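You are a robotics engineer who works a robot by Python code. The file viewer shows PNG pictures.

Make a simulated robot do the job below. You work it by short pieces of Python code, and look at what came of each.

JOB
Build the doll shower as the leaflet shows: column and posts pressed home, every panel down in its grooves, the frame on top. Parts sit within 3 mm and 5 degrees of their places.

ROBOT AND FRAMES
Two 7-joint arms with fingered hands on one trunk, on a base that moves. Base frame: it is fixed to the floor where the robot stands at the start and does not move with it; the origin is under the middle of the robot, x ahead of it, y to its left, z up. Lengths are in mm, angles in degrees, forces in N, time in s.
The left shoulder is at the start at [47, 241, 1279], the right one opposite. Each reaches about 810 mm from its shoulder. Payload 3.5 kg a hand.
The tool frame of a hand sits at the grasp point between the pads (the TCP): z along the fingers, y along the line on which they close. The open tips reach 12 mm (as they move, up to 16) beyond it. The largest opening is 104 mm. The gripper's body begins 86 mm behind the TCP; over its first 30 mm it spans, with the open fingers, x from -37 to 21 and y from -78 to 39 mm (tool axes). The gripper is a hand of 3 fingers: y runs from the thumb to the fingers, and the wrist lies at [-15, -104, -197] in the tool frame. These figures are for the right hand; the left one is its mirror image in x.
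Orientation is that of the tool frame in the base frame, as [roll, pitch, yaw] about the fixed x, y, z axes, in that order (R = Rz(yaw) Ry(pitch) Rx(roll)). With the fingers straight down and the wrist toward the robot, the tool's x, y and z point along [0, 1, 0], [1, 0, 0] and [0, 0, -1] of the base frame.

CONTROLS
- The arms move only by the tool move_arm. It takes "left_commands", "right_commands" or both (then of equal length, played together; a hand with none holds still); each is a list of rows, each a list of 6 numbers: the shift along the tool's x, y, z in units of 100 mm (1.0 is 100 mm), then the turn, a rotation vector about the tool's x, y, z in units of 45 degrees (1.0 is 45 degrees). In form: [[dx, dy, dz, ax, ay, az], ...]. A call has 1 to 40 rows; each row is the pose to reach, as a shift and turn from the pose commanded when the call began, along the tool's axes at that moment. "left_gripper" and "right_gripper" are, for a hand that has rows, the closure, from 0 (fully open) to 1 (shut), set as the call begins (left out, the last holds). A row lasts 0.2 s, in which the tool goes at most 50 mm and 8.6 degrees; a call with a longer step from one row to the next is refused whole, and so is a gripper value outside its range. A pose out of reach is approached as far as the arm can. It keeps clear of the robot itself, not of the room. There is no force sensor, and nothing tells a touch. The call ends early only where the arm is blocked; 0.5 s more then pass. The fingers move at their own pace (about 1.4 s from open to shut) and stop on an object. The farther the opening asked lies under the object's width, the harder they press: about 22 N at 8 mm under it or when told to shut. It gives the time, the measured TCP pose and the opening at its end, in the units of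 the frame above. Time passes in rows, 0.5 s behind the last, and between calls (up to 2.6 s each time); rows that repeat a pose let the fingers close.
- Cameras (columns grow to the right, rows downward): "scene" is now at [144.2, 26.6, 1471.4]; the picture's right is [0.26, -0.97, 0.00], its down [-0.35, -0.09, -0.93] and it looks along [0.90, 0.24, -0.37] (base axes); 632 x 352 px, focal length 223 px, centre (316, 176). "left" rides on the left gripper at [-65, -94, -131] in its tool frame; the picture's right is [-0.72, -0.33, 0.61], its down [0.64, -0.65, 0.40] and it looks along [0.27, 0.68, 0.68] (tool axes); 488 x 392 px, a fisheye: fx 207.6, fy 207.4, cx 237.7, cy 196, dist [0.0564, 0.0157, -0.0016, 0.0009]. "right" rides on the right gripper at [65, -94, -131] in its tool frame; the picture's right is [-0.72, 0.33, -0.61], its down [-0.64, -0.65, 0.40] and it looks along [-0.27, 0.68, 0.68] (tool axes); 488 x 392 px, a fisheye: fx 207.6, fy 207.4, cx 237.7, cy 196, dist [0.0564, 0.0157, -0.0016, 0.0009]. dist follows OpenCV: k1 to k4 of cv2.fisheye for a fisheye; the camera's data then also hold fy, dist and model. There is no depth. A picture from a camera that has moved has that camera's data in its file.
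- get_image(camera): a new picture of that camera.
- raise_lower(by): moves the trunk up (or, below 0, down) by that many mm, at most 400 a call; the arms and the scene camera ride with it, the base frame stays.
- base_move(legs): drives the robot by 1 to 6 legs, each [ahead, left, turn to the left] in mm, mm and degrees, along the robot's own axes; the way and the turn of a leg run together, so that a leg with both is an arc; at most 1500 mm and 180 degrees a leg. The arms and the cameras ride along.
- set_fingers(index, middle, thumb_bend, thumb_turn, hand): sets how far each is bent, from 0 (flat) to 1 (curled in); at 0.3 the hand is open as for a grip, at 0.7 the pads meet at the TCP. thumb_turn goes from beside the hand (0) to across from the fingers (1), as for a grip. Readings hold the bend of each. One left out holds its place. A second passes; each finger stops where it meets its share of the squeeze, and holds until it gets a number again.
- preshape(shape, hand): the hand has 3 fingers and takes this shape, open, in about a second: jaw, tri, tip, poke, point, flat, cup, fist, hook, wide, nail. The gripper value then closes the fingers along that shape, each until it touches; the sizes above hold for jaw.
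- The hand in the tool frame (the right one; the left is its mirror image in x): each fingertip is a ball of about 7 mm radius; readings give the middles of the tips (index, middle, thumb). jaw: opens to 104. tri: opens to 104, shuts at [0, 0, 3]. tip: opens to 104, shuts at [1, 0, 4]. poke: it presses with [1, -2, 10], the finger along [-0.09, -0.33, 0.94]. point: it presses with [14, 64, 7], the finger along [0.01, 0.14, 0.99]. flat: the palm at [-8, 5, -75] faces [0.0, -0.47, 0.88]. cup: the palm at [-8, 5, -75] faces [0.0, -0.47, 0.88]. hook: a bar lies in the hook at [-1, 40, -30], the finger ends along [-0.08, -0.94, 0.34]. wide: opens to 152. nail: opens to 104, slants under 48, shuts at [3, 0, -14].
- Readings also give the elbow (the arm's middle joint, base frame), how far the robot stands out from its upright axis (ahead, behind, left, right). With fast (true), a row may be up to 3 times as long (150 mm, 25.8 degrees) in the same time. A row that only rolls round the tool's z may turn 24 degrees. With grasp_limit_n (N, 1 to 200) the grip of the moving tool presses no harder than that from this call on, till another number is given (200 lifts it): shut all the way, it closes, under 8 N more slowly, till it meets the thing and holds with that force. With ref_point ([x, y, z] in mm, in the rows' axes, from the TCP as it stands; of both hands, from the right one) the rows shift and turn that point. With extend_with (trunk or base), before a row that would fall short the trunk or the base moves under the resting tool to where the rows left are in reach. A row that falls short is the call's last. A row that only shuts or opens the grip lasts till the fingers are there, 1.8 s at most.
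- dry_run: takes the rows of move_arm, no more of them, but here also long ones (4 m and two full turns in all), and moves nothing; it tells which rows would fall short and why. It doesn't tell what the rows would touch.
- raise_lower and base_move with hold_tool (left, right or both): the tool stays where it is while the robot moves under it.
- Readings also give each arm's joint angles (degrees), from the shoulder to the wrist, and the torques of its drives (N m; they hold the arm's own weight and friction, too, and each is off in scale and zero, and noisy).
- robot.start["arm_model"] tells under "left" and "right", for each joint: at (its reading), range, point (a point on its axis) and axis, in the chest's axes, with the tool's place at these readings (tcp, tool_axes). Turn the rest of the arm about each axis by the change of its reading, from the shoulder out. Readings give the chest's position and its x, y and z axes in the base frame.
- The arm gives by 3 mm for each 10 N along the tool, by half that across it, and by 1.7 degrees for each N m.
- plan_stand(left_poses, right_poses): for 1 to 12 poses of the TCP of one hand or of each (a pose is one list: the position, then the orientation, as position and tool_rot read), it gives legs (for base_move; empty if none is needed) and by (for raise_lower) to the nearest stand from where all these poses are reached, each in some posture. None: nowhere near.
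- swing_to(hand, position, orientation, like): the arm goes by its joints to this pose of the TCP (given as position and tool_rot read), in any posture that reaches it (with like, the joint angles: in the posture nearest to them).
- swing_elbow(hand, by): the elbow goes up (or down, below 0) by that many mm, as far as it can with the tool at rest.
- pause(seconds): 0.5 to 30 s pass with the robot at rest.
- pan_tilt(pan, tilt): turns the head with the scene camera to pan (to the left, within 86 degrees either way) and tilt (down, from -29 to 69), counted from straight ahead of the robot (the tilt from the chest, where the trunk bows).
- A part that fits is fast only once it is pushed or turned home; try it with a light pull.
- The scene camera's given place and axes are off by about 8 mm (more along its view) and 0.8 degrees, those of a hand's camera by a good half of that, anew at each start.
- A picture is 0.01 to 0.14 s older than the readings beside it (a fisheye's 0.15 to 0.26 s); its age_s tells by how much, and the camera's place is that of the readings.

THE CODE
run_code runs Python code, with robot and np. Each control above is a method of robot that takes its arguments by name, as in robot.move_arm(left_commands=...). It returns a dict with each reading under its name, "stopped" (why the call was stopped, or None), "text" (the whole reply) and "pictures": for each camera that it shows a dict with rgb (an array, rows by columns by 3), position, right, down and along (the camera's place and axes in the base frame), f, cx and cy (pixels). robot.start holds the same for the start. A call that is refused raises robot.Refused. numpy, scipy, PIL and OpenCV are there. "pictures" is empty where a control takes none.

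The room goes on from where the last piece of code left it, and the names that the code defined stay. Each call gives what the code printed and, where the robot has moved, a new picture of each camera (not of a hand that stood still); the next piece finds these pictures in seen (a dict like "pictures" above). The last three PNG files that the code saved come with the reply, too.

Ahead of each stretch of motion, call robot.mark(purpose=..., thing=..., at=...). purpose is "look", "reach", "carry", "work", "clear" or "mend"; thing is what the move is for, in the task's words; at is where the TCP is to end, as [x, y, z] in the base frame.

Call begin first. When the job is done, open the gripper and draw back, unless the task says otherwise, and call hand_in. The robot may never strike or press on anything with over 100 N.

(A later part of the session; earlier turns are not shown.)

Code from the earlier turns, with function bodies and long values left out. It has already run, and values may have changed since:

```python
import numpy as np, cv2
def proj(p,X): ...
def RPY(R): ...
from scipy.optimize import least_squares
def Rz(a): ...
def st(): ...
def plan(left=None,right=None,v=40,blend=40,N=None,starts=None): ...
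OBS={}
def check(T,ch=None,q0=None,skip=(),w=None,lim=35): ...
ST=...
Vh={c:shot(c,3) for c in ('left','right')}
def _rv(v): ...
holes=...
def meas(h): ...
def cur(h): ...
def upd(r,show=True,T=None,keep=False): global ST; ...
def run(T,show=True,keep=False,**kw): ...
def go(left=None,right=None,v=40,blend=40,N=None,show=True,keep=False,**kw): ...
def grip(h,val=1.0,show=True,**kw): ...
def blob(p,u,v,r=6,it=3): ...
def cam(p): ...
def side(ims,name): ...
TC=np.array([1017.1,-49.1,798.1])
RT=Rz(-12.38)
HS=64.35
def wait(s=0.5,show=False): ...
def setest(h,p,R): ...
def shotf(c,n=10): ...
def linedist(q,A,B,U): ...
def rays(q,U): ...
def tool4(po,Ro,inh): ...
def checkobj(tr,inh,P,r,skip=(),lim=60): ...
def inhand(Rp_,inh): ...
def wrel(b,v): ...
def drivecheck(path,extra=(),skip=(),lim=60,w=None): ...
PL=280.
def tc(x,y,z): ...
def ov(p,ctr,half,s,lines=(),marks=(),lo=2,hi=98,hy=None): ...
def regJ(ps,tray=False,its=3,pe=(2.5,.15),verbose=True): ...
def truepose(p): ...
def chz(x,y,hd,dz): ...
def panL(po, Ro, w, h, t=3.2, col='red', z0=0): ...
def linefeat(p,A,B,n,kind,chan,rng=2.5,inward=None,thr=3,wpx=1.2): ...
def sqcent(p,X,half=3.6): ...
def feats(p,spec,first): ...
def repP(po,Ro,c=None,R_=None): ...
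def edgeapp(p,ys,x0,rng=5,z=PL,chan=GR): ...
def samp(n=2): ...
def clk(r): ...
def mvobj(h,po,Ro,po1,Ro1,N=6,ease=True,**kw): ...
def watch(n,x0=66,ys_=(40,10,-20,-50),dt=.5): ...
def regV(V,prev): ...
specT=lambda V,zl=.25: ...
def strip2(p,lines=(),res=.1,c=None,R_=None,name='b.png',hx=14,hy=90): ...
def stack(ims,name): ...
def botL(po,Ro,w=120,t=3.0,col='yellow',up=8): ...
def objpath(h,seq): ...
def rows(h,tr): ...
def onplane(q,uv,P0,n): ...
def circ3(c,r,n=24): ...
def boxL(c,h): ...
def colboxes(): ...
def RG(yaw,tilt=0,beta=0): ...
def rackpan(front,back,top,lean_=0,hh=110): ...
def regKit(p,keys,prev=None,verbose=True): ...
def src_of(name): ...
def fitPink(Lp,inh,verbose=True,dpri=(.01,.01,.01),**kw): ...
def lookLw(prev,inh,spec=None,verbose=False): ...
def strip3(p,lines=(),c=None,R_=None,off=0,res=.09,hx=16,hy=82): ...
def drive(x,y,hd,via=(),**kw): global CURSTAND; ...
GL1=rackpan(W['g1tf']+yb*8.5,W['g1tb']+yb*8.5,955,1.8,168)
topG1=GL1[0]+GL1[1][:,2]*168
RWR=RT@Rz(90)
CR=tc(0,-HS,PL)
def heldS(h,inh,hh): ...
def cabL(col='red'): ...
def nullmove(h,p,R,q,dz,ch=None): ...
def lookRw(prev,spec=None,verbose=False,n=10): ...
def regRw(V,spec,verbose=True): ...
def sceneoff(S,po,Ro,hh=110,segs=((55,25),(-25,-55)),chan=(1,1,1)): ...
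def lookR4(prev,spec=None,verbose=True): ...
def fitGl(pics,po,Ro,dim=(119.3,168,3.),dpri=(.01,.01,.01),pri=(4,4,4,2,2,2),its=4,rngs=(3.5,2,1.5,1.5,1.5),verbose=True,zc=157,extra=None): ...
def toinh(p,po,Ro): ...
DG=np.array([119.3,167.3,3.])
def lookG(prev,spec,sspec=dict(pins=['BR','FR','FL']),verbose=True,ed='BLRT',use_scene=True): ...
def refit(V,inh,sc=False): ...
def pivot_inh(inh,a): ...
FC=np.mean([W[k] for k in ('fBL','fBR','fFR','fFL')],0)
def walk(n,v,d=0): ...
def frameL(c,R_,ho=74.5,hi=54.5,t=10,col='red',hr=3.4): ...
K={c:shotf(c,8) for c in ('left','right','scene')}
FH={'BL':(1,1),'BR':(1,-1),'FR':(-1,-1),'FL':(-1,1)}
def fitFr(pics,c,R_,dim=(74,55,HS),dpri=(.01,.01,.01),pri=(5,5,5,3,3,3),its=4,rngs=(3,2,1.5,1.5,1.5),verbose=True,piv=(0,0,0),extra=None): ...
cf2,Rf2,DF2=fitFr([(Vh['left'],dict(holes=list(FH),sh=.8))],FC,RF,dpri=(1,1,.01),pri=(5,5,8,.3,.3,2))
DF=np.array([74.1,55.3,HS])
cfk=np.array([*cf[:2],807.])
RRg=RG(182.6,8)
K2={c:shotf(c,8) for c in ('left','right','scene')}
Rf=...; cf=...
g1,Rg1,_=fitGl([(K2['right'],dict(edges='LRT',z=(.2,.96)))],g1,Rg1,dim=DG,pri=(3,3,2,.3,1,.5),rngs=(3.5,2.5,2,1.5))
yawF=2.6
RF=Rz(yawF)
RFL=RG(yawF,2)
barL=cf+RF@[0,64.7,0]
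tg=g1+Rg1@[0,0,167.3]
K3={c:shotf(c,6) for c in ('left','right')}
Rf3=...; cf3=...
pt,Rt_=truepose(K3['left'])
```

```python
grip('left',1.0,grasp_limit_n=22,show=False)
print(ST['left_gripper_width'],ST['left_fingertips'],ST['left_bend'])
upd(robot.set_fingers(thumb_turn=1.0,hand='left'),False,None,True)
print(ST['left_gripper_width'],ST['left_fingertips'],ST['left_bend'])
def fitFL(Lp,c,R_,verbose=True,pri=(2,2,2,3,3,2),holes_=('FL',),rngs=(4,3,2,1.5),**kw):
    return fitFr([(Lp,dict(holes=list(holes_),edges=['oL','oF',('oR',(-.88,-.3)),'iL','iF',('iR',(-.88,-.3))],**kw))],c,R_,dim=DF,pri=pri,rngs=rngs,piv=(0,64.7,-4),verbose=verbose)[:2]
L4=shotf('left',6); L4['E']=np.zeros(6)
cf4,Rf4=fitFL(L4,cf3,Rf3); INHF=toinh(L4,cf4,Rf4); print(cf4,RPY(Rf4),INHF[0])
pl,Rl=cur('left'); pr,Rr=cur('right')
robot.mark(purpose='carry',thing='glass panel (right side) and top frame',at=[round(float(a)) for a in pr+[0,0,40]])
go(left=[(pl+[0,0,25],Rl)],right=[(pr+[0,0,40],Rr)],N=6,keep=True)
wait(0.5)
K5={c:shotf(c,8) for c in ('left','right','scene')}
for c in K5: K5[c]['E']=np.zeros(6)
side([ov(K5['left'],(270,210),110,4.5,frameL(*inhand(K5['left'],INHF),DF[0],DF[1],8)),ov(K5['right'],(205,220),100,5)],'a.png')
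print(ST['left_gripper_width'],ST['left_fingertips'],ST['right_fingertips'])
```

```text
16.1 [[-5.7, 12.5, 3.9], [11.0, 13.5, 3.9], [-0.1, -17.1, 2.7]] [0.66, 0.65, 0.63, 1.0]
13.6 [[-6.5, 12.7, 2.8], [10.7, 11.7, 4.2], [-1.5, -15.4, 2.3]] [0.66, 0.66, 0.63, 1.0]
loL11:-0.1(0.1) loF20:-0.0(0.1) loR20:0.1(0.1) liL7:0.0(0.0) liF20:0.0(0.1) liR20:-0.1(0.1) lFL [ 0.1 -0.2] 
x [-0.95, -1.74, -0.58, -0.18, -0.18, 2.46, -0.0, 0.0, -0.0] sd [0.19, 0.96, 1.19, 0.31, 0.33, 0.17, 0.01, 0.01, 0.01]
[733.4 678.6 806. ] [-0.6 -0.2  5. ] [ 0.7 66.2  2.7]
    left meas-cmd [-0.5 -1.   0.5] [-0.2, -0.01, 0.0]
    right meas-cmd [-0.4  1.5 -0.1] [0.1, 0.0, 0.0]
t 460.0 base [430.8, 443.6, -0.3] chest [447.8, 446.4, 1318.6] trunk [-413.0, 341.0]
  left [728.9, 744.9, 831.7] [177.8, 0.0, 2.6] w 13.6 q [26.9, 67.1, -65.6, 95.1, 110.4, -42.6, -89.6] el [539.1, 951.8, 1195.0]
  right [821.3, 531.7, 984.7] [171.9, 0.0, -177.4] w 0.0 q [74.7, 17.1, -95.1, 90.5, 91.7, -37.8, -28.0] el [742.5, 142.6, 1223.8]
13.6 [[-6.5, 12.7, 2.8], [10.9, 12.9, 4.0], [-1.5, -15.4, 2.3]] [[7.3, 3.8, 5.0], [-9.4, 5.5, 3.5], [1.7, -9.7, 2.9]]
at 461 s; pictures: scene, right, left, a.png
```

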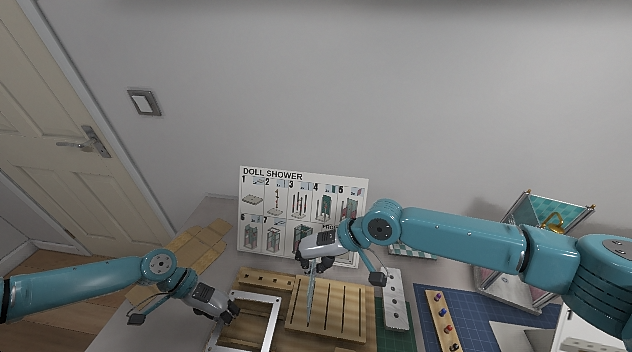

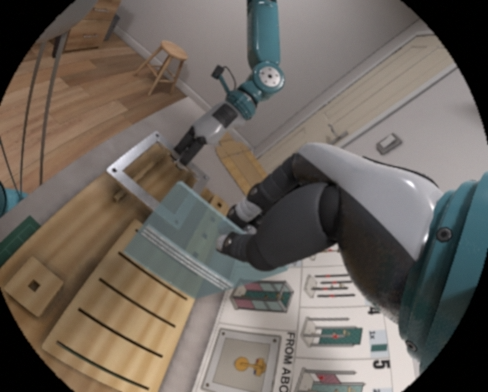

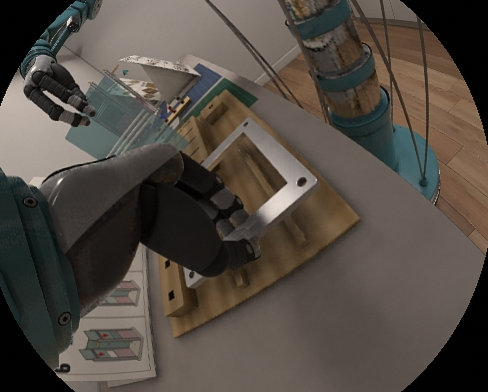

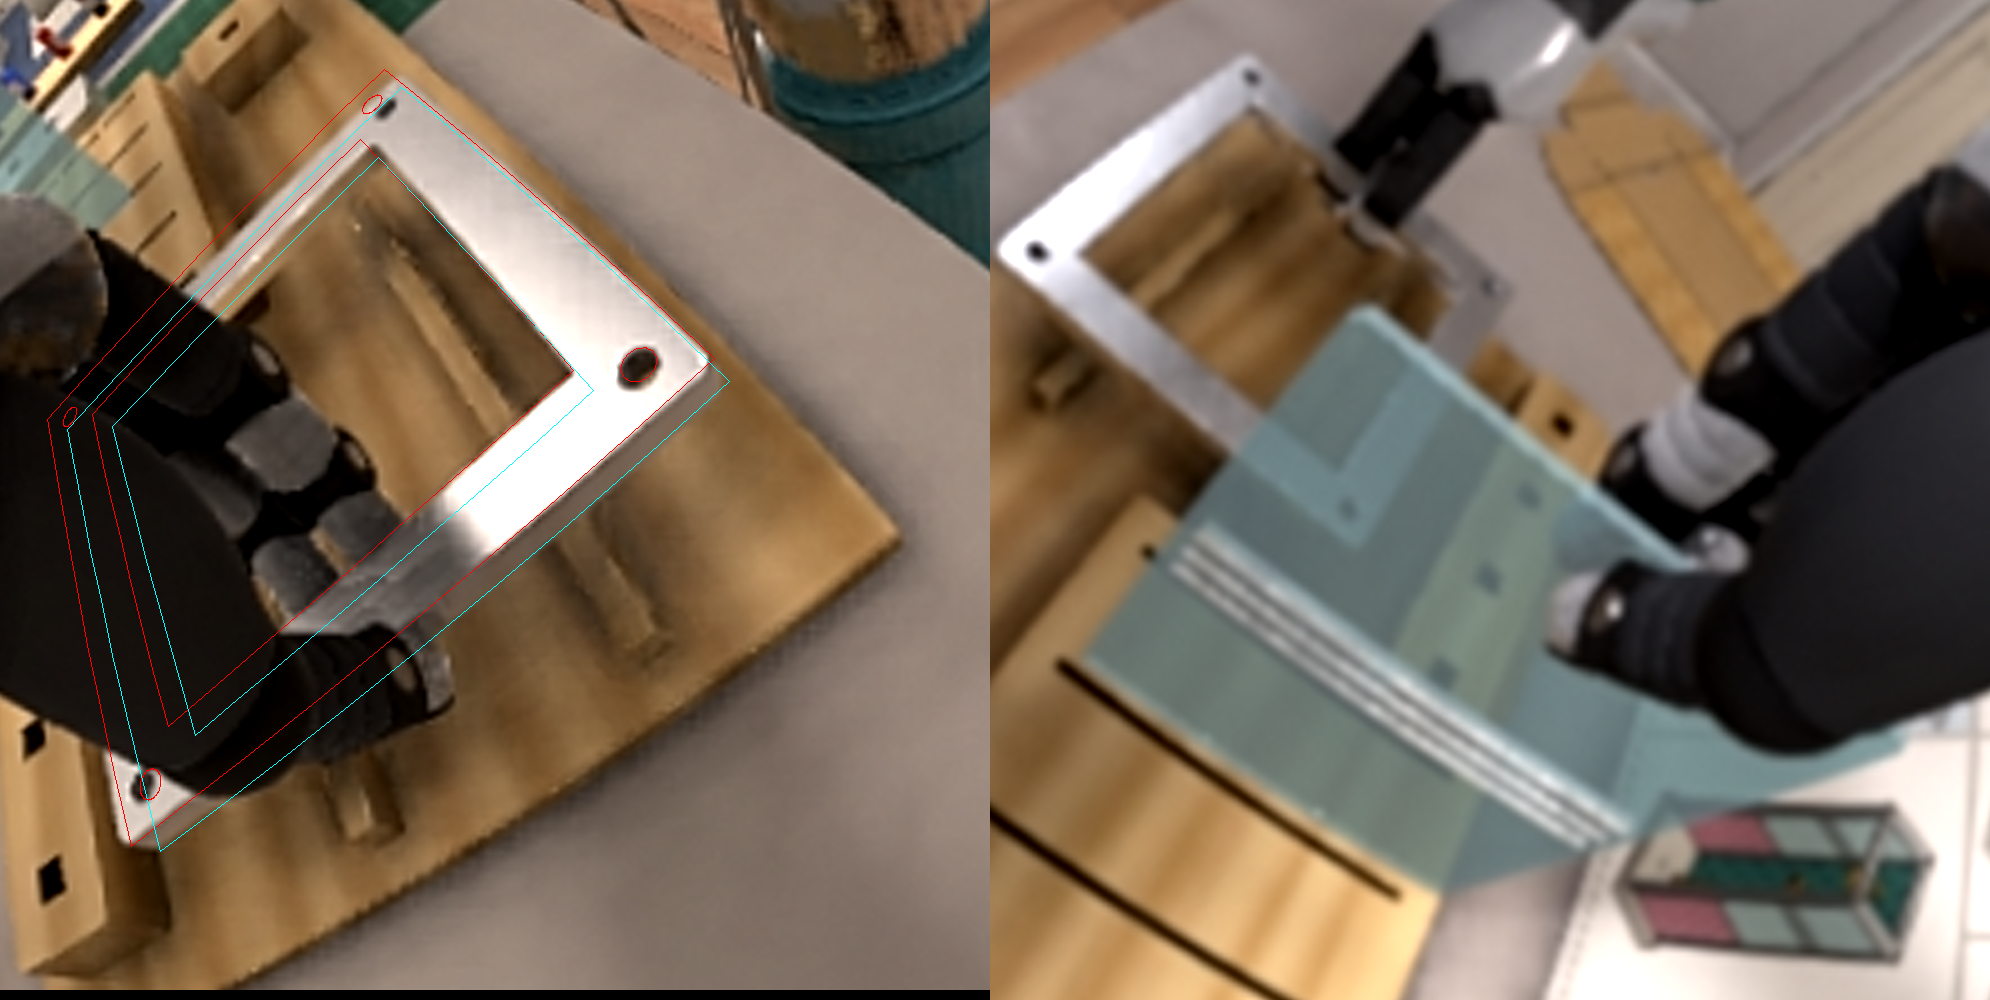

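```python
cf5,Rf5=fitFL(K5['left'],*inhand(K5['left'],INHF),holes_=('FL','BL','FR'),rngs=(4,3,2,1.5),sh=1.5); print(cf5,RPY(Rf5)); INHF=toinh(K5['left'],cf5,Rf5); print(INHF[0])
cf6,Rf6,_=fitFr([(K5['left'],dict(holes=['FL','BL','FR'],sh=1.5,edges=['oL','oF',('oR',(-.88,-.3)),'iL','iF',('iR',(-.88,-.3))])),(K5['right'],dict(holes=['FL','FR'],edges=['oF','iF'])),(K5['scene'],dict(holes=['BL','BR'],edges=['oB','oR','iR']))],cf5,Rf5,dim=DF,pri=(2,2,2,3,3,2),piv=(0,64.7,-4)); print(cf6,RPY(Rf6))
pt,Rt_=truepose(K5['right']); Rg0=Rz(92.6); g0=pt+[0,0,11.5-167.3]
g5,Rg5,_=fitGl([(K5['right'],{})],g0,Rg0,dim=DG,pri=(1.5,2,2,2,2,3),rngs=(4,3,2,1.5)); print(g5,RPY(Rg5)); INHR=toinh(K5['right'],g5,Rg5); print(INHR[0])
side([ov(K5['left'],(270,210),110,4.5,frameL(cf5,Rf5,DF[0],DF[1],8)),ov(K5['right'],(205,220),100,5,panL(g5,Rg5,*DG))],'a.png')
```

```text
loL9:-0.1(0.1) loF20:0.0(0.1) loR20:0.0(0.1) liL7:0.0(0.0) liF20:-0.1(0.1) liR20:-0.1(0.1) lFL [ 0.1 -0.1] lBL [-3.2  2.9] lFR [1.9 1.8] 
x [0.21, -2.04, -2.5, 1.2, 0.68, -1.06, 0.0, -0.0, -0.0] sd [0.19, 1.18, 1.49, 0.37, 0.32, 0.16, 0.01, 0.01, 0.01]
[731.2 678.2 827.4] [0.7 0.5 4. ]
[-0.1 68.2  6.6]
loL9:-0.2(0.1) loF20:0.1(0.1) loR20:0.1(0.0) liL7:0.1(0.1) liF20:0.2(0.1) liR20:-0.1(0.1) roF20:-0.7(0.1) riF20:-0.6(0.1) soB20:0.5(0.2) soR16:-0.1(0.1) siR19:-0.1(0.1) lFL [ 0.2 -0.1] lBL [-0.9  3.6] lFR [1.5 2. ] rFL [-2.4  0.2] rFR [-2.1  0.2] sBL [-0.2  0.9] sBR [-0.   0.4] 
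x [0.05, 2.13, 2.63, 0.56, -0.45, 0.2, -0.0, 0.0, -0.0] sd [0.17, 0.33, 0.43, 0.14, 0.28, 0.15, 0.01, 0.01, 0.01]
[731.3 680.3 829.4] [1.3 0.  4.2]
rB20:0.1(0.1) rL20:-0.0(0.2) rR20:-0.0(0.3) rT7:0.0(0.1) 
x [-3.33, 0.93, 0.34, -1.46, -0.88, 0.03, 0.0, 0.0, 0.0] sd [0.73, 0.34, 0.97, 0.24, 0.19, 0.49, 0.01, 0.01, 0.01]
[824.7 531.1 829.6] [-1.5 -0.9 92.6]
[ -2.8 -22.9 153.7]
at 461 s; pictures: a.png
```

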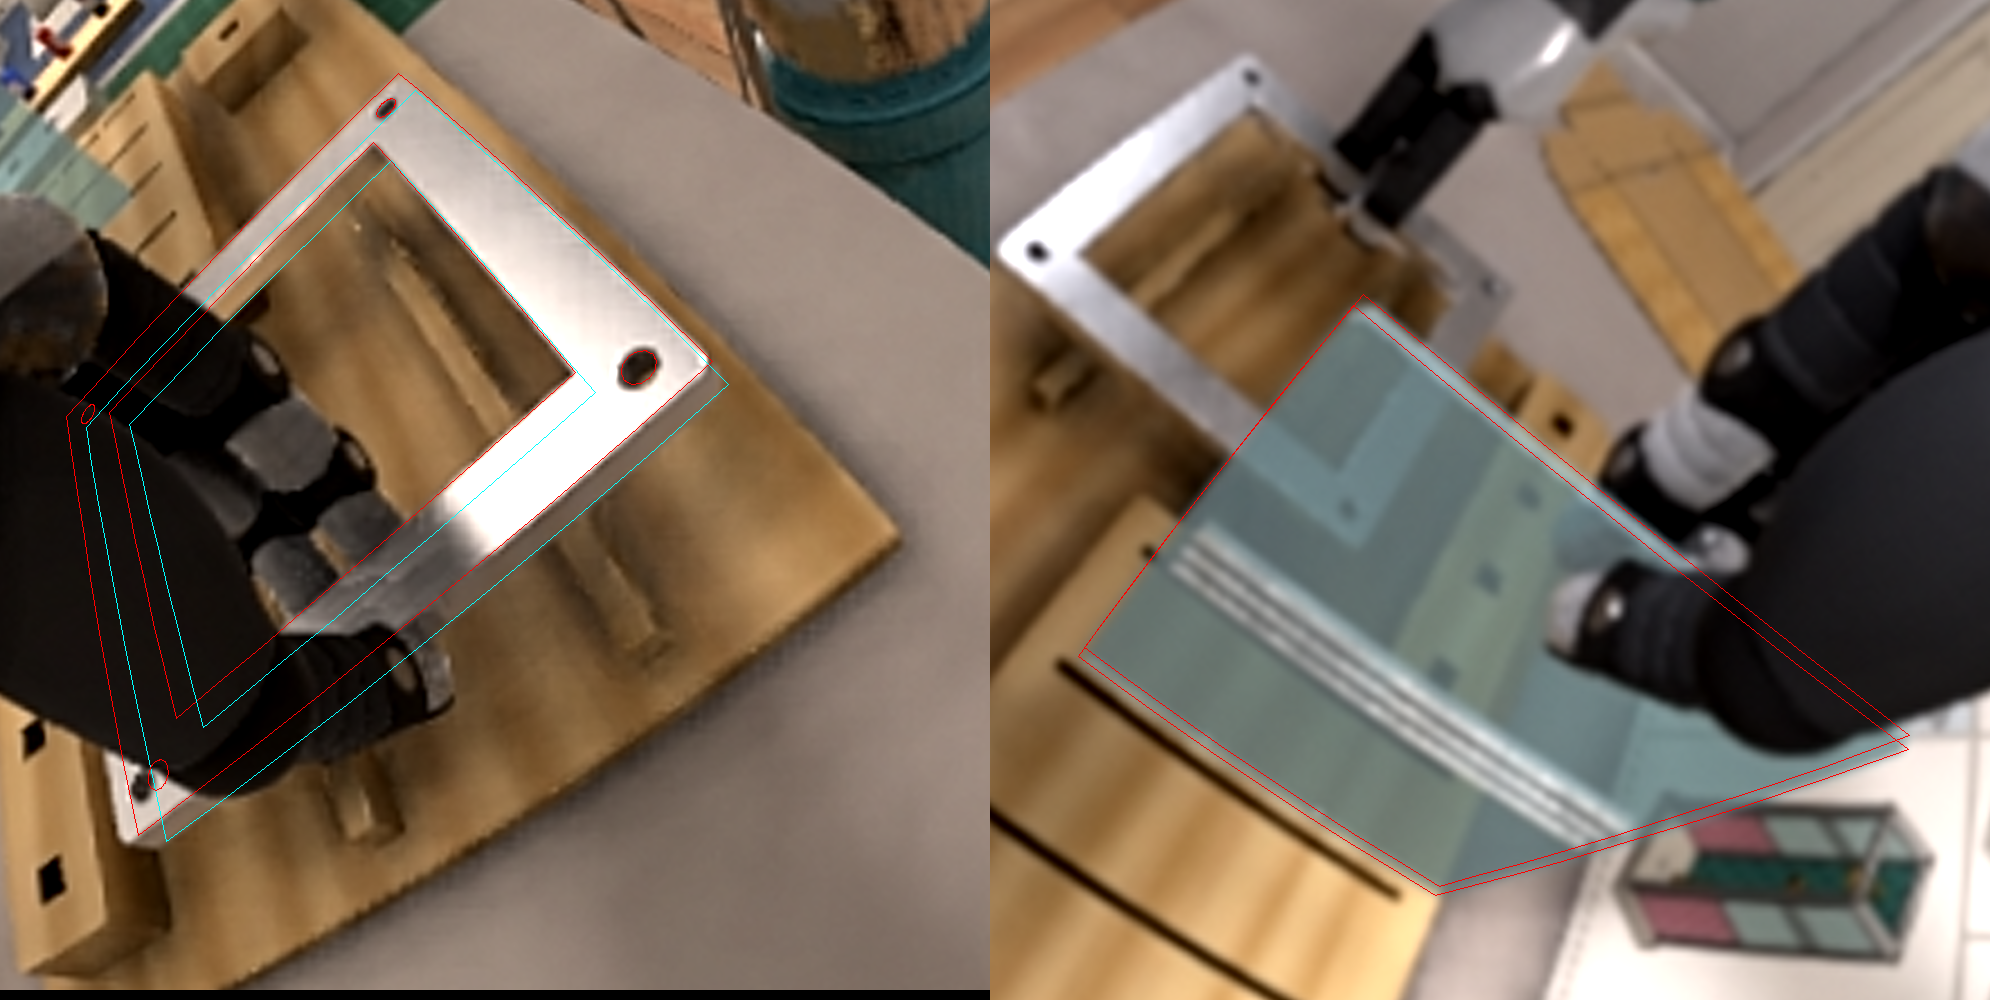

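```python
INHF=toinh(K5['left'],cf6,Rf6)
for k in ('glass1','frame'): OBS.pop(k,None)
STR=(466,-28,0); b=ST['robot x, y, heading']
pg_,Rg__=tool4(CR+RWR@[-22,0,42],RWR,INHR); relp=pg_-[STR[0],STR[1],0]; print(relp,RPY(Rg__))
pl,Rl=cur('left'); pr,Rr=cur('right')
wL=[(pl+[10,0,90],Rl),(wrel(b,(420,300,1150)),RG(58,3.5))]
wR=[(pr+[5,-5,70],Rr),(wrel(b,relp),Rz(b[2])@Rg__)]
T=plan(left=wL,right=wR,v=30,blend=80)
qe=check(T,w={'right':3,'left':16},lim=40)
checkobj(T['right'],INHR,[(0,y,z) for y in (-60,0,60) for z in (0,80)],2)
checkobj(T['left'],INHF,[(x,y,-4) for y in (-74,0,74) for x in (-74,0,74)],4)
ch=chz(*STR,40)
T2={'right':[tool4(CR+[0,0,z],RWR,INHR) for z in np.linspace(42,-172,8)]}; _=check(T2,ch=ch,q0=qe,w={'right':3},lim=40,skip=('wright',))
RFt=RT@Rz(90)
T3={'left':[(wrel(STR,(420,300,1150)),RG(58,3.5))]+[tool4(tc(0,0,z),RFt,INHF) for z in (340,310,288)]}; T3=plan(left=T3['left'][1:],starts={'left':T3['left'][0]}); _=check(T3,ch=ch,q0=qe,w={'left':16},lim=40); print(RPY(T3['left'][-1][1]),RT.T@(T3['left'][-1][0]-TC))
```

```text
[ 533.3  -97.6 1275.5] [172.7  -1.3 165.9]
left rows 17 ikerr 0.0 limit margin (19, 4) q [58.0, 80.0, -47.0, 125.0, 82.0, -60.0, 12.0] elbow [ 540.4  980.2 1292.4] {}
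right rows 17 ikerr 0.0 limit margin (40, 2) q [102.0, 32.0, -77.0, 72.0, 118.0, -73.0, -34.0] elbow [ 731.3   66.5 1364.9] {}
arm-arm 182
object {'table': (50, 0)}
object {'table': (44, 0)}
right rows 8 ikerr 0.0 limit margin (43, 6) q [80.0, 32.0, -83.0, 75.0, 109.0, -52.0, -43.0] elbow [ 770.3 -403.1 1262.8] {'pBR': (34, 'finger', 7), 'wback': (38, 'finger', 7), 'colhead': (29, 'finger', 7), 'colarm': (36, 'finger', 7)}
left rows 12 ikerr 0.0 limit margin (16, 4) q [70.0, 18.0, -72.0, 106.0, 35.0, -87.0, 62.0] elbow [ 779.3  282.  1211.7] {'pFL': (34, 'finger', 11), 'colhead': (39, 'finger', 11)}
[176.6  -0.1  74.4] [-66.3   1.8 288.5]
at 461 s; pictures: none, as the robot has not moved
```

```python
robot.mark(purpose='carry',thing='glass panel (right side) and top frame',at=[round(float(a)) for a in pg_])
run(T)
def heldF(): pm_,Rm_=meas('left'); return [(pm_+Rm_@(INHF[0]+INHF[1]@[x_,y_,-4]),6,'frame') for y_ in (-74,0,74) for x_ in (-74,0,74)]
drivecheck([(450,130,0),STR],extra=heldS('right',INHR,168)+heldF())
L6=shotf('left',4); L6['E']=np.zeros(6)
ov(L6,(270,210),110,4.5,frameL(*inhand(L6,INHF),DF[0],DF[1],8)).save('a.png')
```

```text
left meas-cmd [-1.5  0.1  0.7] [0.01, -0.36, -0.1]
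    right meas-cmd [ 2.   0.1 -0.5] [0.05, 0.04, 0.25]
t 464.3 base [430.8, 443.6, -0.3] chest [448.8, 447.1, 1318.8] trunk [-413.0, 341.0]
  left [850.9, 741.5, 1150.7] [176.2, -0.2, 57.9] w 13.6 q [56.2, 80.5, -45.1, 125.1, 82.2, -60.1, 11.9] el [541.4, 982.0, 1291.0]
  right [965.6, 343.3, 1275.0] [172.7, -1.4, 165.9] w 0.0 q [102.1, 32.4, -77.1, 71.4, 118.0, -73.0, -34.8] el [732.9, 67.3, 1367.4]
drive {'pBL': (49, 'rheld', [452.0, 114.0]), 'pBR': (24, 'rheld', [464.0, -12.0]), 'pFR': (25, 'rheld', [465.0, -16.0]), 'pFL': (25, 'rheld', [450.0, 138.0]), 'wback': (43, 'rheld', [464.0, -8.0]), 'wleft': (41, 'rheld', [450.0, 130.0]), 'coltube': (59, 'rheld', [458.0, 53.0]), 'colarm': (53, 'rheld', [457.0, 65.0])}
at 464 s; pictures: scene, right, left, a.png
```

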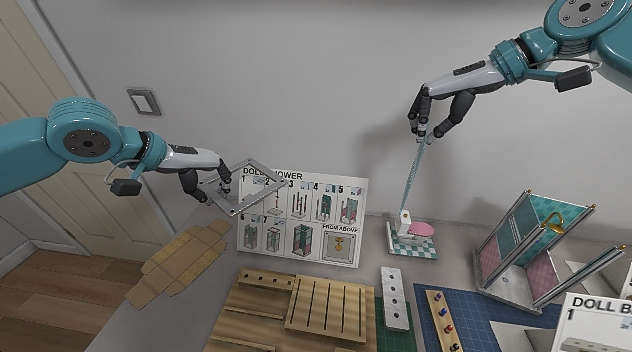

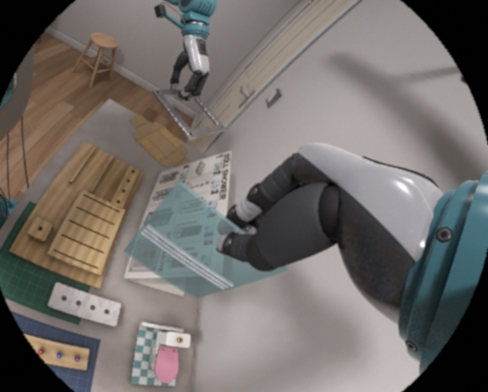

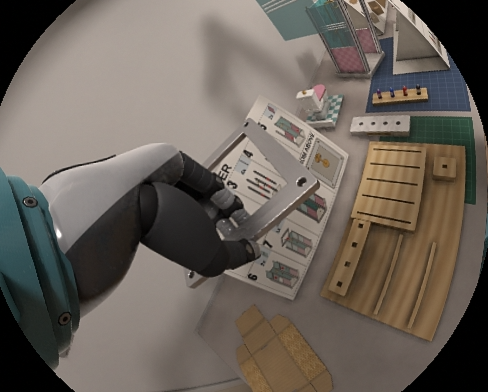

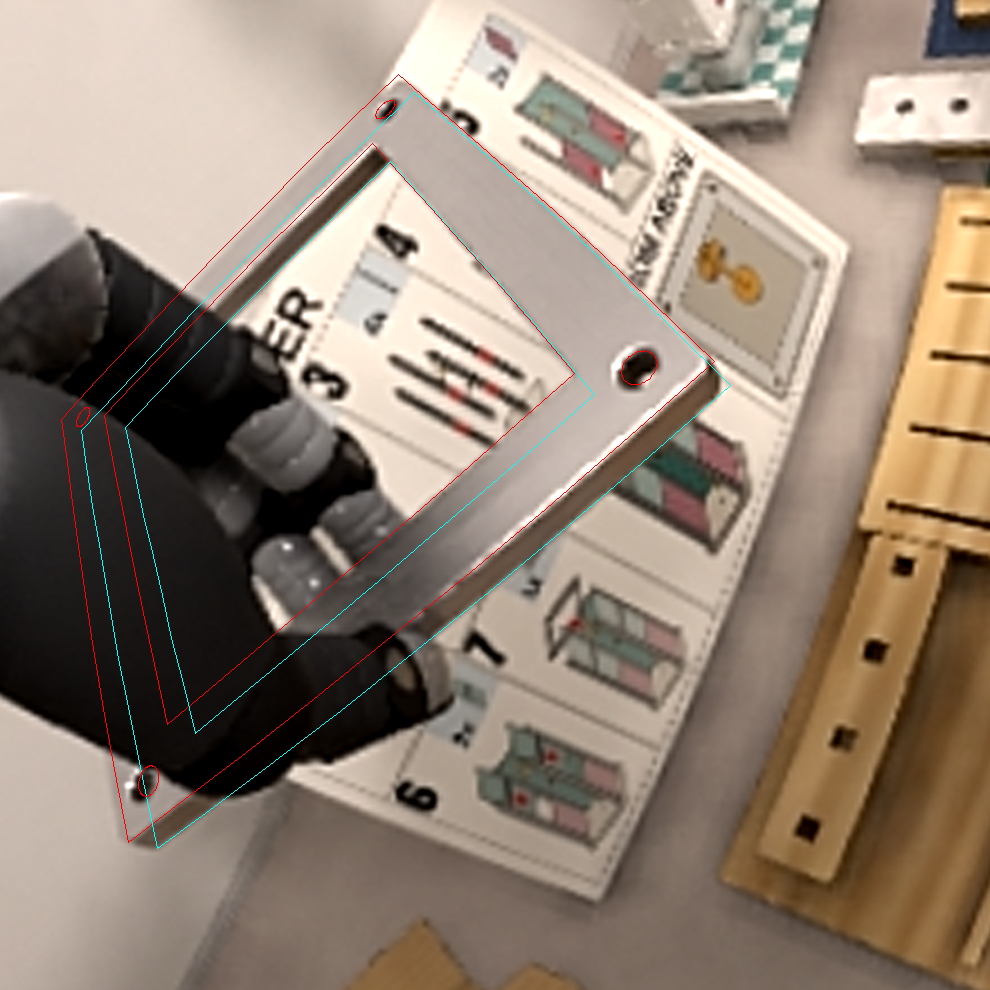

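```python
VH={c:shotf(c,10) for c in ('right','scene')}
for c in VH: VH[c]['E']=np.zeros(6)
drive(*STR,via=[(450,130,0)])
wait(1.0)
V={c:shotf(c,10) for c in ('right','scene','left')}
for c in V: V[c]['E']=np.zeros(6)
pg,Rg=inhand(V['right'],INHR); repP(pg,Rg,CR,RWR); print(RT.T@(cam(V['scene'])['position']-TC))
a=ov(V['right'],tc(0,-HS,PL),80,6,cabL()+panL(pg,Rg,*DG,col='yellow'))
b=ov(V['scene'],tc(0,-30,PL+60),50,9,cabL()+panL(pg,Rg,*DG,col='yellow'),hy=65)
side([a,b],'a.png')
```

```text
t 467.8 base [457.9, -23.4, -0.5] chest [482.2, -27.4, 1317.8] trunk [-412.0, 342.0]
  left [884.9, 267.6, 1150.1] [176.4, -0.1, 57.7] w 13.6 q [56.2, 80.7, -45.1, 125.1, 82.4, -60.0, 11.8] el [573.0, 508.1, 1291.6]
  right [998.0, -132.5, 1275.9] [172.6, -1.5, 165.6] w 0.0 q [102.1, 32.4, -77.1, 71.5, 117.9, -73.1, -34.7] el [761.7, -408.3, 1364.5]
bottom mid [-27.7   1.9  41.8] rot [0.03, -0.06, -0.3] corners + [-27.4  61.4  41.9] - [-28.  -57.6  41.8]
[-422.2  -64.9  679.8]
at 469 s; pictures: scene, right, left, a.png
```

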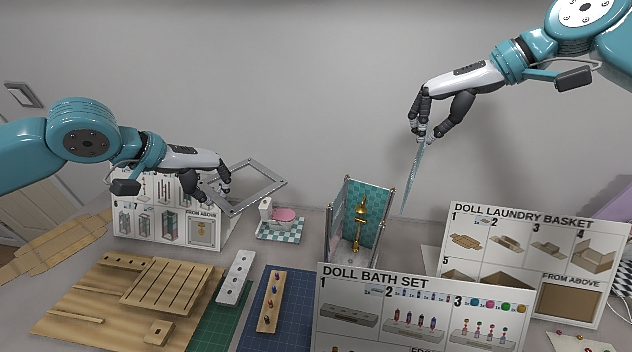

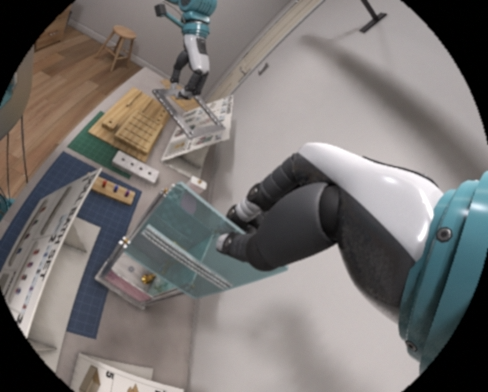

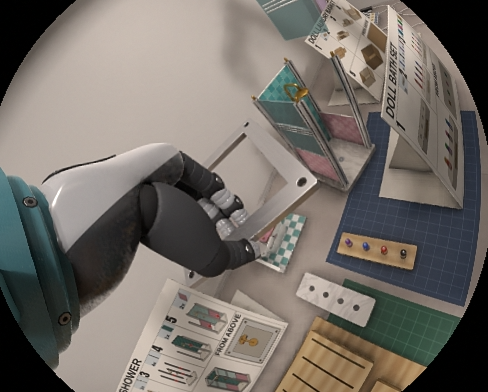

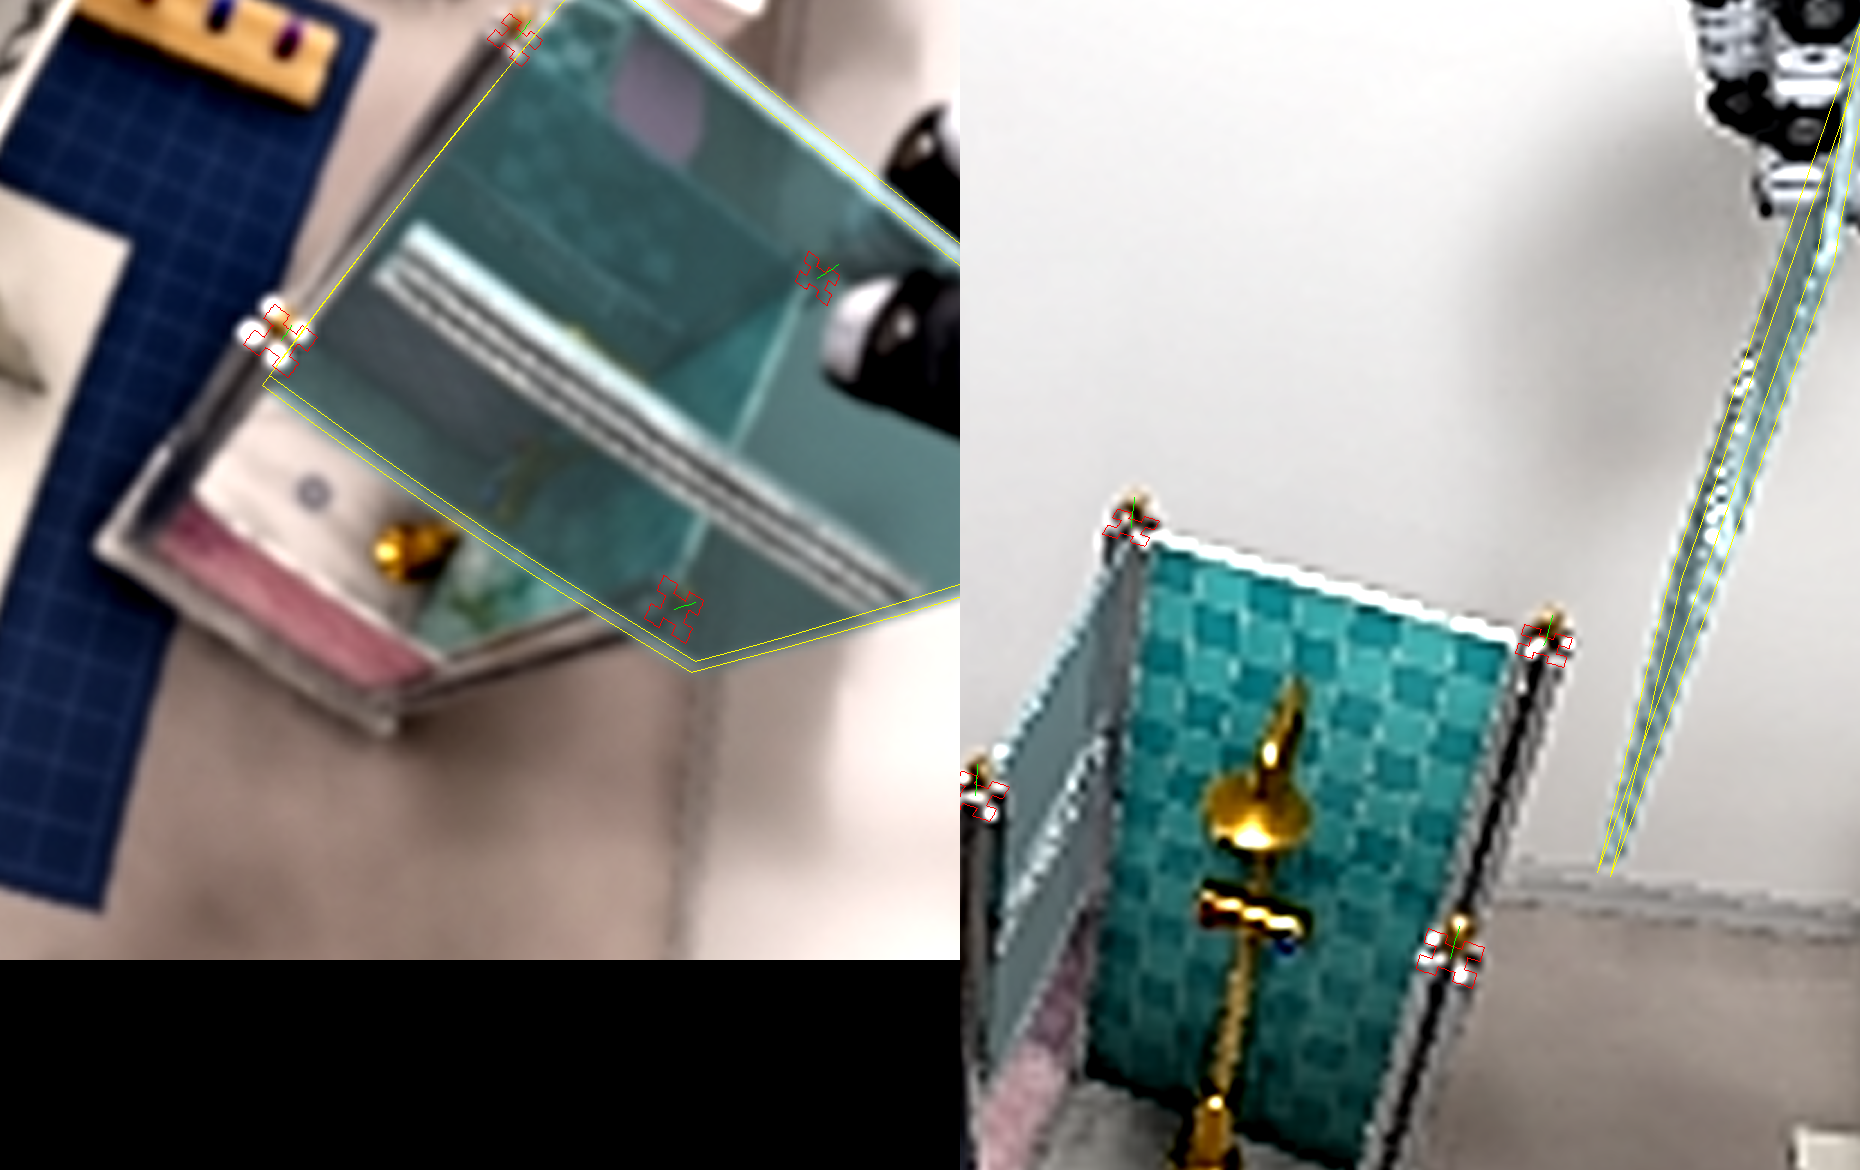

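```python
spR6={'pins':['FL'],'holes':['D'],'sh':.6,'gro':[('FR',(0,-1),20,240,14),('BR',(0,-1),20,230,14)],'edges':{'R':(-55,55)}}
spL6={'pins':['BL','BR','FR','FL'],'holes':['D'],'sh':.6,'gro':[('FL',(-1,0),20,260,14),('FR',(-1,0),20,260,14),('FL',(0,1),20,260,14),('BL',(0,1),20,260,14)],'edges':{'F':(-50,50)}}
spS6=dict(pins=['BL','BR','FL','FR'],gro=[('FR',(-1,0),225,270,6),('FL',(-1,0),225,270,6)])
regJ([(V['right'],spR6),(V['scene'],spS6),(V['left'],spL6)],verbose=False)
spR7=dict(spR6); spR7['sq']=[('FR',-1,-1,.3),('FR',-1,1,.3)]
for it in range(2): regJ([(V['right'],spR7),(V['scene'],spS6),(V['left'],spL6)],verbose=it==1)
pa,Ra=inhand(V['right'],INHR)
for pics in ([(V['right'],{})],[(V['right'],{}),(V['left'],dict(edges='BLR',z=(.04,.4)))],[(V['right'],{}),(V['left'],dict(edges='BLR',z=(.04,.4))),(V['scene'],dict(edges='BLR',z=(.04,.8),thr=2))]):
    pg,Rg,_=fitGl(pics,pa,Ra,dim=DG,pri=(1.5,1.5,1.5,1,1,1),rngs=(2.5,2,1.5,1.5)); repP(pg,Rg,CR,RWR); print(toinh(V['right'],pg,Rg)[0])
a=ov(V['right'],tc(0,-HS,PL),60,6,cabL()+panL(pg,Rg,*DG,col='yellow'))
b=ov(V['left'],tc(0,-HS,PL),60,9,cabL()+panL(pg,Rg,*DG,col='yellow'),hy=55)
side([a,b],'a.png')
```

```text
right E [-0.47, 3.04, 0.7, 0.07, 0.17, -0.04] pts [[0.1, 0.2], [-0.1, 0.1], [-0.0, 0.1], [-0.2, -0.0]] lines [(14, -0.5), (13, -0.3), (18, 0.2)]
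scene E [0.17, 1.2, 0.47, -0.03, -0.0, -0.02] pts [[-0.3, 0.0], [-0.1, -0.3], [-0.2, 0.0], [-0.4, 0.3]] lines [(6, -0.0), (6, -0.4)]
left E [-0.78, 0.31, -0.1, 0.09, 0.05, -0.06] pts [[0.1, 0.0], [0.1, -0.2], [-0.1, -0.1], [-1.1, 3.1], [0.2, -0.2]] lines [(14, -0.2), (14, -0.3), (13, -0.1), (11, 0.0), (22, -0.1)]
rB16:0.1(0.2) rL13:0.0(0.2) rR20:-0.1(0.1) rT7:-0.0(0.1) 
x [0.11, -0.19, -0.18, -0.13, 0.24, 0.12, -0.0, 0.0, 0.0] sd [0.57, 0.29, 0.77, 0.25, 0.18, 0.39, 0.01, 0.01, 0.01]
bottom mid [-29.   -1.   39.8] rot [-0.22, 0.03, -0.2] corners + [-28.8  58.5  39.6] - [-29.2 -60.5  40.1]
[ -3.3 -23.5 153.8]
rB16:-0.3(0.2) rL13:-0.3(0.3) rR20:0.2(0.3) rT7:0.1(0.1) lB20:0.1(0.2) lL17:-0.0(0.1) lR20:-0.3(0.1) 
x [0.81, -0.31, -0.71, -0.44, 0.28, 0.22, 0.0, 0.0, 0.0] sd [0.34, 0.29, 0.35, 0.19, 0.18, 0.24, 0.01, 0.01, 0.01]
bottom mid [-28.3  -1.9  39.3] rot [-0.52, 0.06, -0.1] corners + [-28.2  57.5  38.8] - [-28.4 -61.4  39.9]
[ -4.3 -22.9 154.4]
rB16:-0.4(0.2) rL13:-0.3(0.3) rR20:0.2(0.2) rT7:0.2(0.1) lB20:0.2(0.2) lL17:-0.1(0.1) lR20:-0.3(0.1) sB20:0.1(0.1) sL20:0.1(0.1) sR15:-0.1(0.4) 
x [0.58, -0.36, -0.49, -0.41, 0.16, 0.39, 0.0, 0.0, 0.0] sd [0.28, 0.28, 0.3, 0.19, 0.14, 0.16, 0.01, 0.01, 0.01]
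bottom mid [-28.3  -1.9  39.5] rot [-0.5, -0.05, 0.07] corners + [-28.3  57.6  39. ] - [-28.2 -61.4  40.1]
[ -4.3 -22.8 154.2]
at 469 s; pictures: a.png
```

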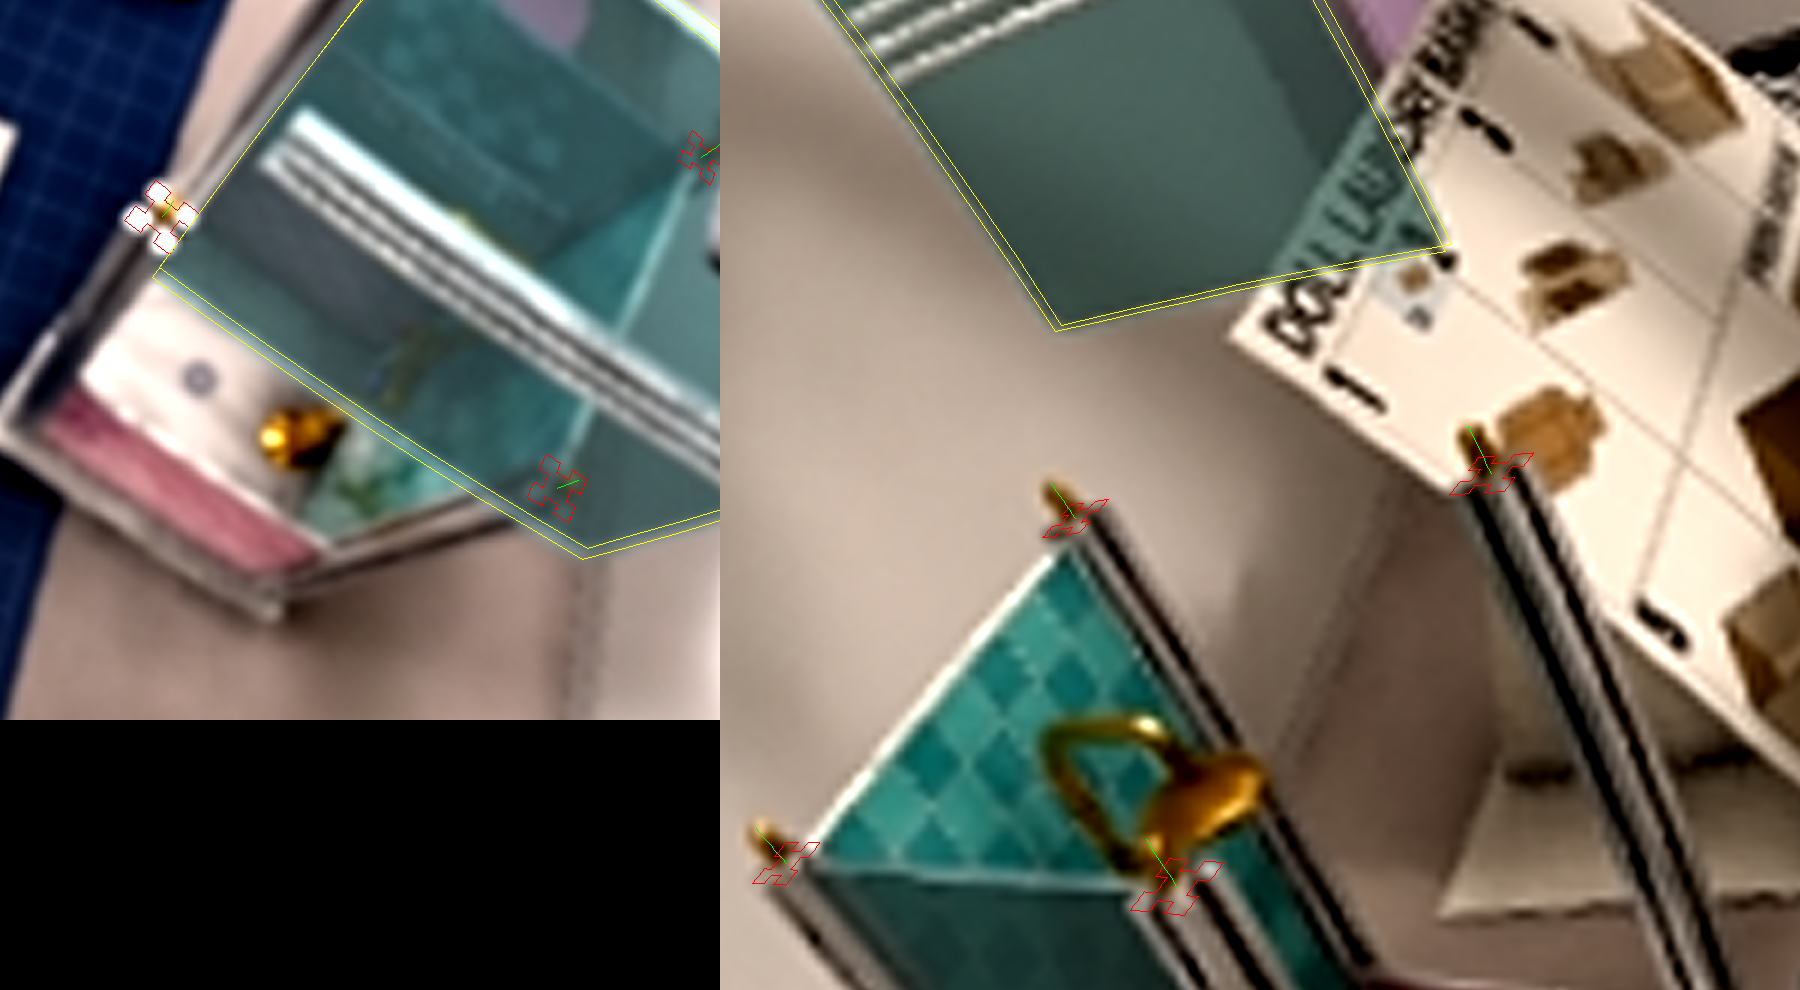

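```python
spL6['pins']=['BL','BR','FR']; spL6['gro']=spL6['gro']+[('BR',(-1,0),200,270,8),('FR',(0,1),200,270,8)]
INHR=toinh(V['right'],pg,Rg)
Rg_=RWR@_rv(np.radians([-1.8,0,0]))
robot.mark(purpose='carry',thing='glass panel (right side)',at=[round(float(a)) for a in tool4(CR+[0,0,17],Rg_,INHR)[0]])
mvobj('right',pg,Rg,CR+[0,0,17],Rg_,N=7)
wait(1.0)
spR8={'pins':['FL','BR'],'holes':['D'],'sh':.6,'gro':[('FR',(0,-1),20,240,14),('BR',(0,-1),20,260,14)],'edges':{'R':(-55,55)},'sq':[('FR',-1,-1,.3),('FR',-1,1,.3),('FR',1,-1,.3)]}
spS7=dict(pins=['BL','FL','FR'],gro=[('FR',(-1,0),225,270,6),('FL',(-1,0),225,270,6)])
def lookGR(prev,spec,verbose=True,zs=(.62,.96),zl=(.1,.6)):
    V={c:shotf(c,10) for c in ('right','scene','left')}
    for c in V: V[c]['E']=prev[c]['E'].copy()
    for it in range(2): regJ([(V['right'],spec),(V['scene'],spS7),(V['left'],spL6)],verbose=verbose and it==1)
    pa,Ra=inhand(V['right'],INHR)
    for pics in ([(V['right'],{})],[(V['right'],{}),(V['left'],dict(edges='BLR',z=zl))],[(V['right'],{}),(V['left'],dict(edges='BLR',z=zl)),(V['scene'],dict(ridge=True,edges='L',z=zs,thr=2))]):
        pg,Rg,_=fitGl(pics,pa,Ra,dim=DG,pri=(.6,.8,.6,1,1,.4),rngs=(2,1.5,1.5,1.5),verbose=verbose and len(pics)==3); repP(pg,Rg,CR,RWR)
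    print(toinh(V['right'],pg,Rg)[0],INHR[0])
    L=cabL()+botL(pg,Rg,119.3)
    side([ov(V['right'],holes['FR']+[0,0,PL+5],16,20,L),ov(V['right'],holes['BR']+[0,0,PL+5],16,20,L),ov(V['scene'],holes['FR']+[0,0,PL+40],16,20,hy=25,hi=100)],'a.png')
    ov(V['left'],tc(0,-HS,PL+10),45,16,L,hy=22).save('b.png')
    return V,pg,Rg
V1,pg,Rg=lookGR(V,spR8)
```

```text
right E [-2.25, 1.04, 0.67, 0.08, 0.19, -0.11] pts [[0.2, 0.1], [-0.1, -0.1], [-0.5, -0.0], [-0.1, 0.2], [-0.4, 0.0], [0.0, -0.3]] lines [(11, -1.1), (11, -0.2), (22, 0.2)]
scene E [0.26, 1.41, 0.79, -0.04, 0.01, -0.01] pts [[-0.4, 0.0], [-0.3, -0.1], [-0.4, 0.2]] lines [(6, 0.0), (6, -0.7)]
left E [-0.55, -0.35, -0.43, 0.04, 0.01, -0.04] pts [[0.2, 0.3], [0.0, -0.1], [-0.2, -0.0], [0.4, -0.2]] lines [(14, -0.0), (14, -0.2), (13, 0.1), (11, 0.1), (8, 0.0), (8, -0.1), (22, -0.1)]
bottom mid [-0.8  1.5 17.3] rot [-1.35, 0.15, -0.01] corners + [-0.8 60.9 15.9] - [ -0.9 -58.   18.7]
bottom mid [-0.5  1.2 17.1] rot [-1.35, 0.14, 0.17] corners + [-0.7 60.7 15.7] - [ -0.3 -58.3  18.5]
rB13:-0.1(0.3) rL20:-0.2(0.2) rR20:0.2(0.2) rT7:0.1(0.1) lB20:0.1(0.2) lL18:-0.1(0.2) lR20:-0.2(0.1) sL20:0.0(0.0) 
x [0.11, -0.31, -0.17, 0.37, 0.11, 0.08, 0.0, 0.0, 0.0] sd [0.22, 0.31, 0.26, 0.2, 0.14, 0.17, 0.01, 0.01, 0.01]
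bottom mid [-0.5  1.2 17.1] rot [-1.35, 0.12, 0.21] corners + [-0.7 60.7 15.7] - [ -0.3 -58.3  18.5]
[ -3.6 -23.1 154.3] [ -4.3 -22.8 154.2]
at 472 s; pictures: scene, right, a.png, b.png
```

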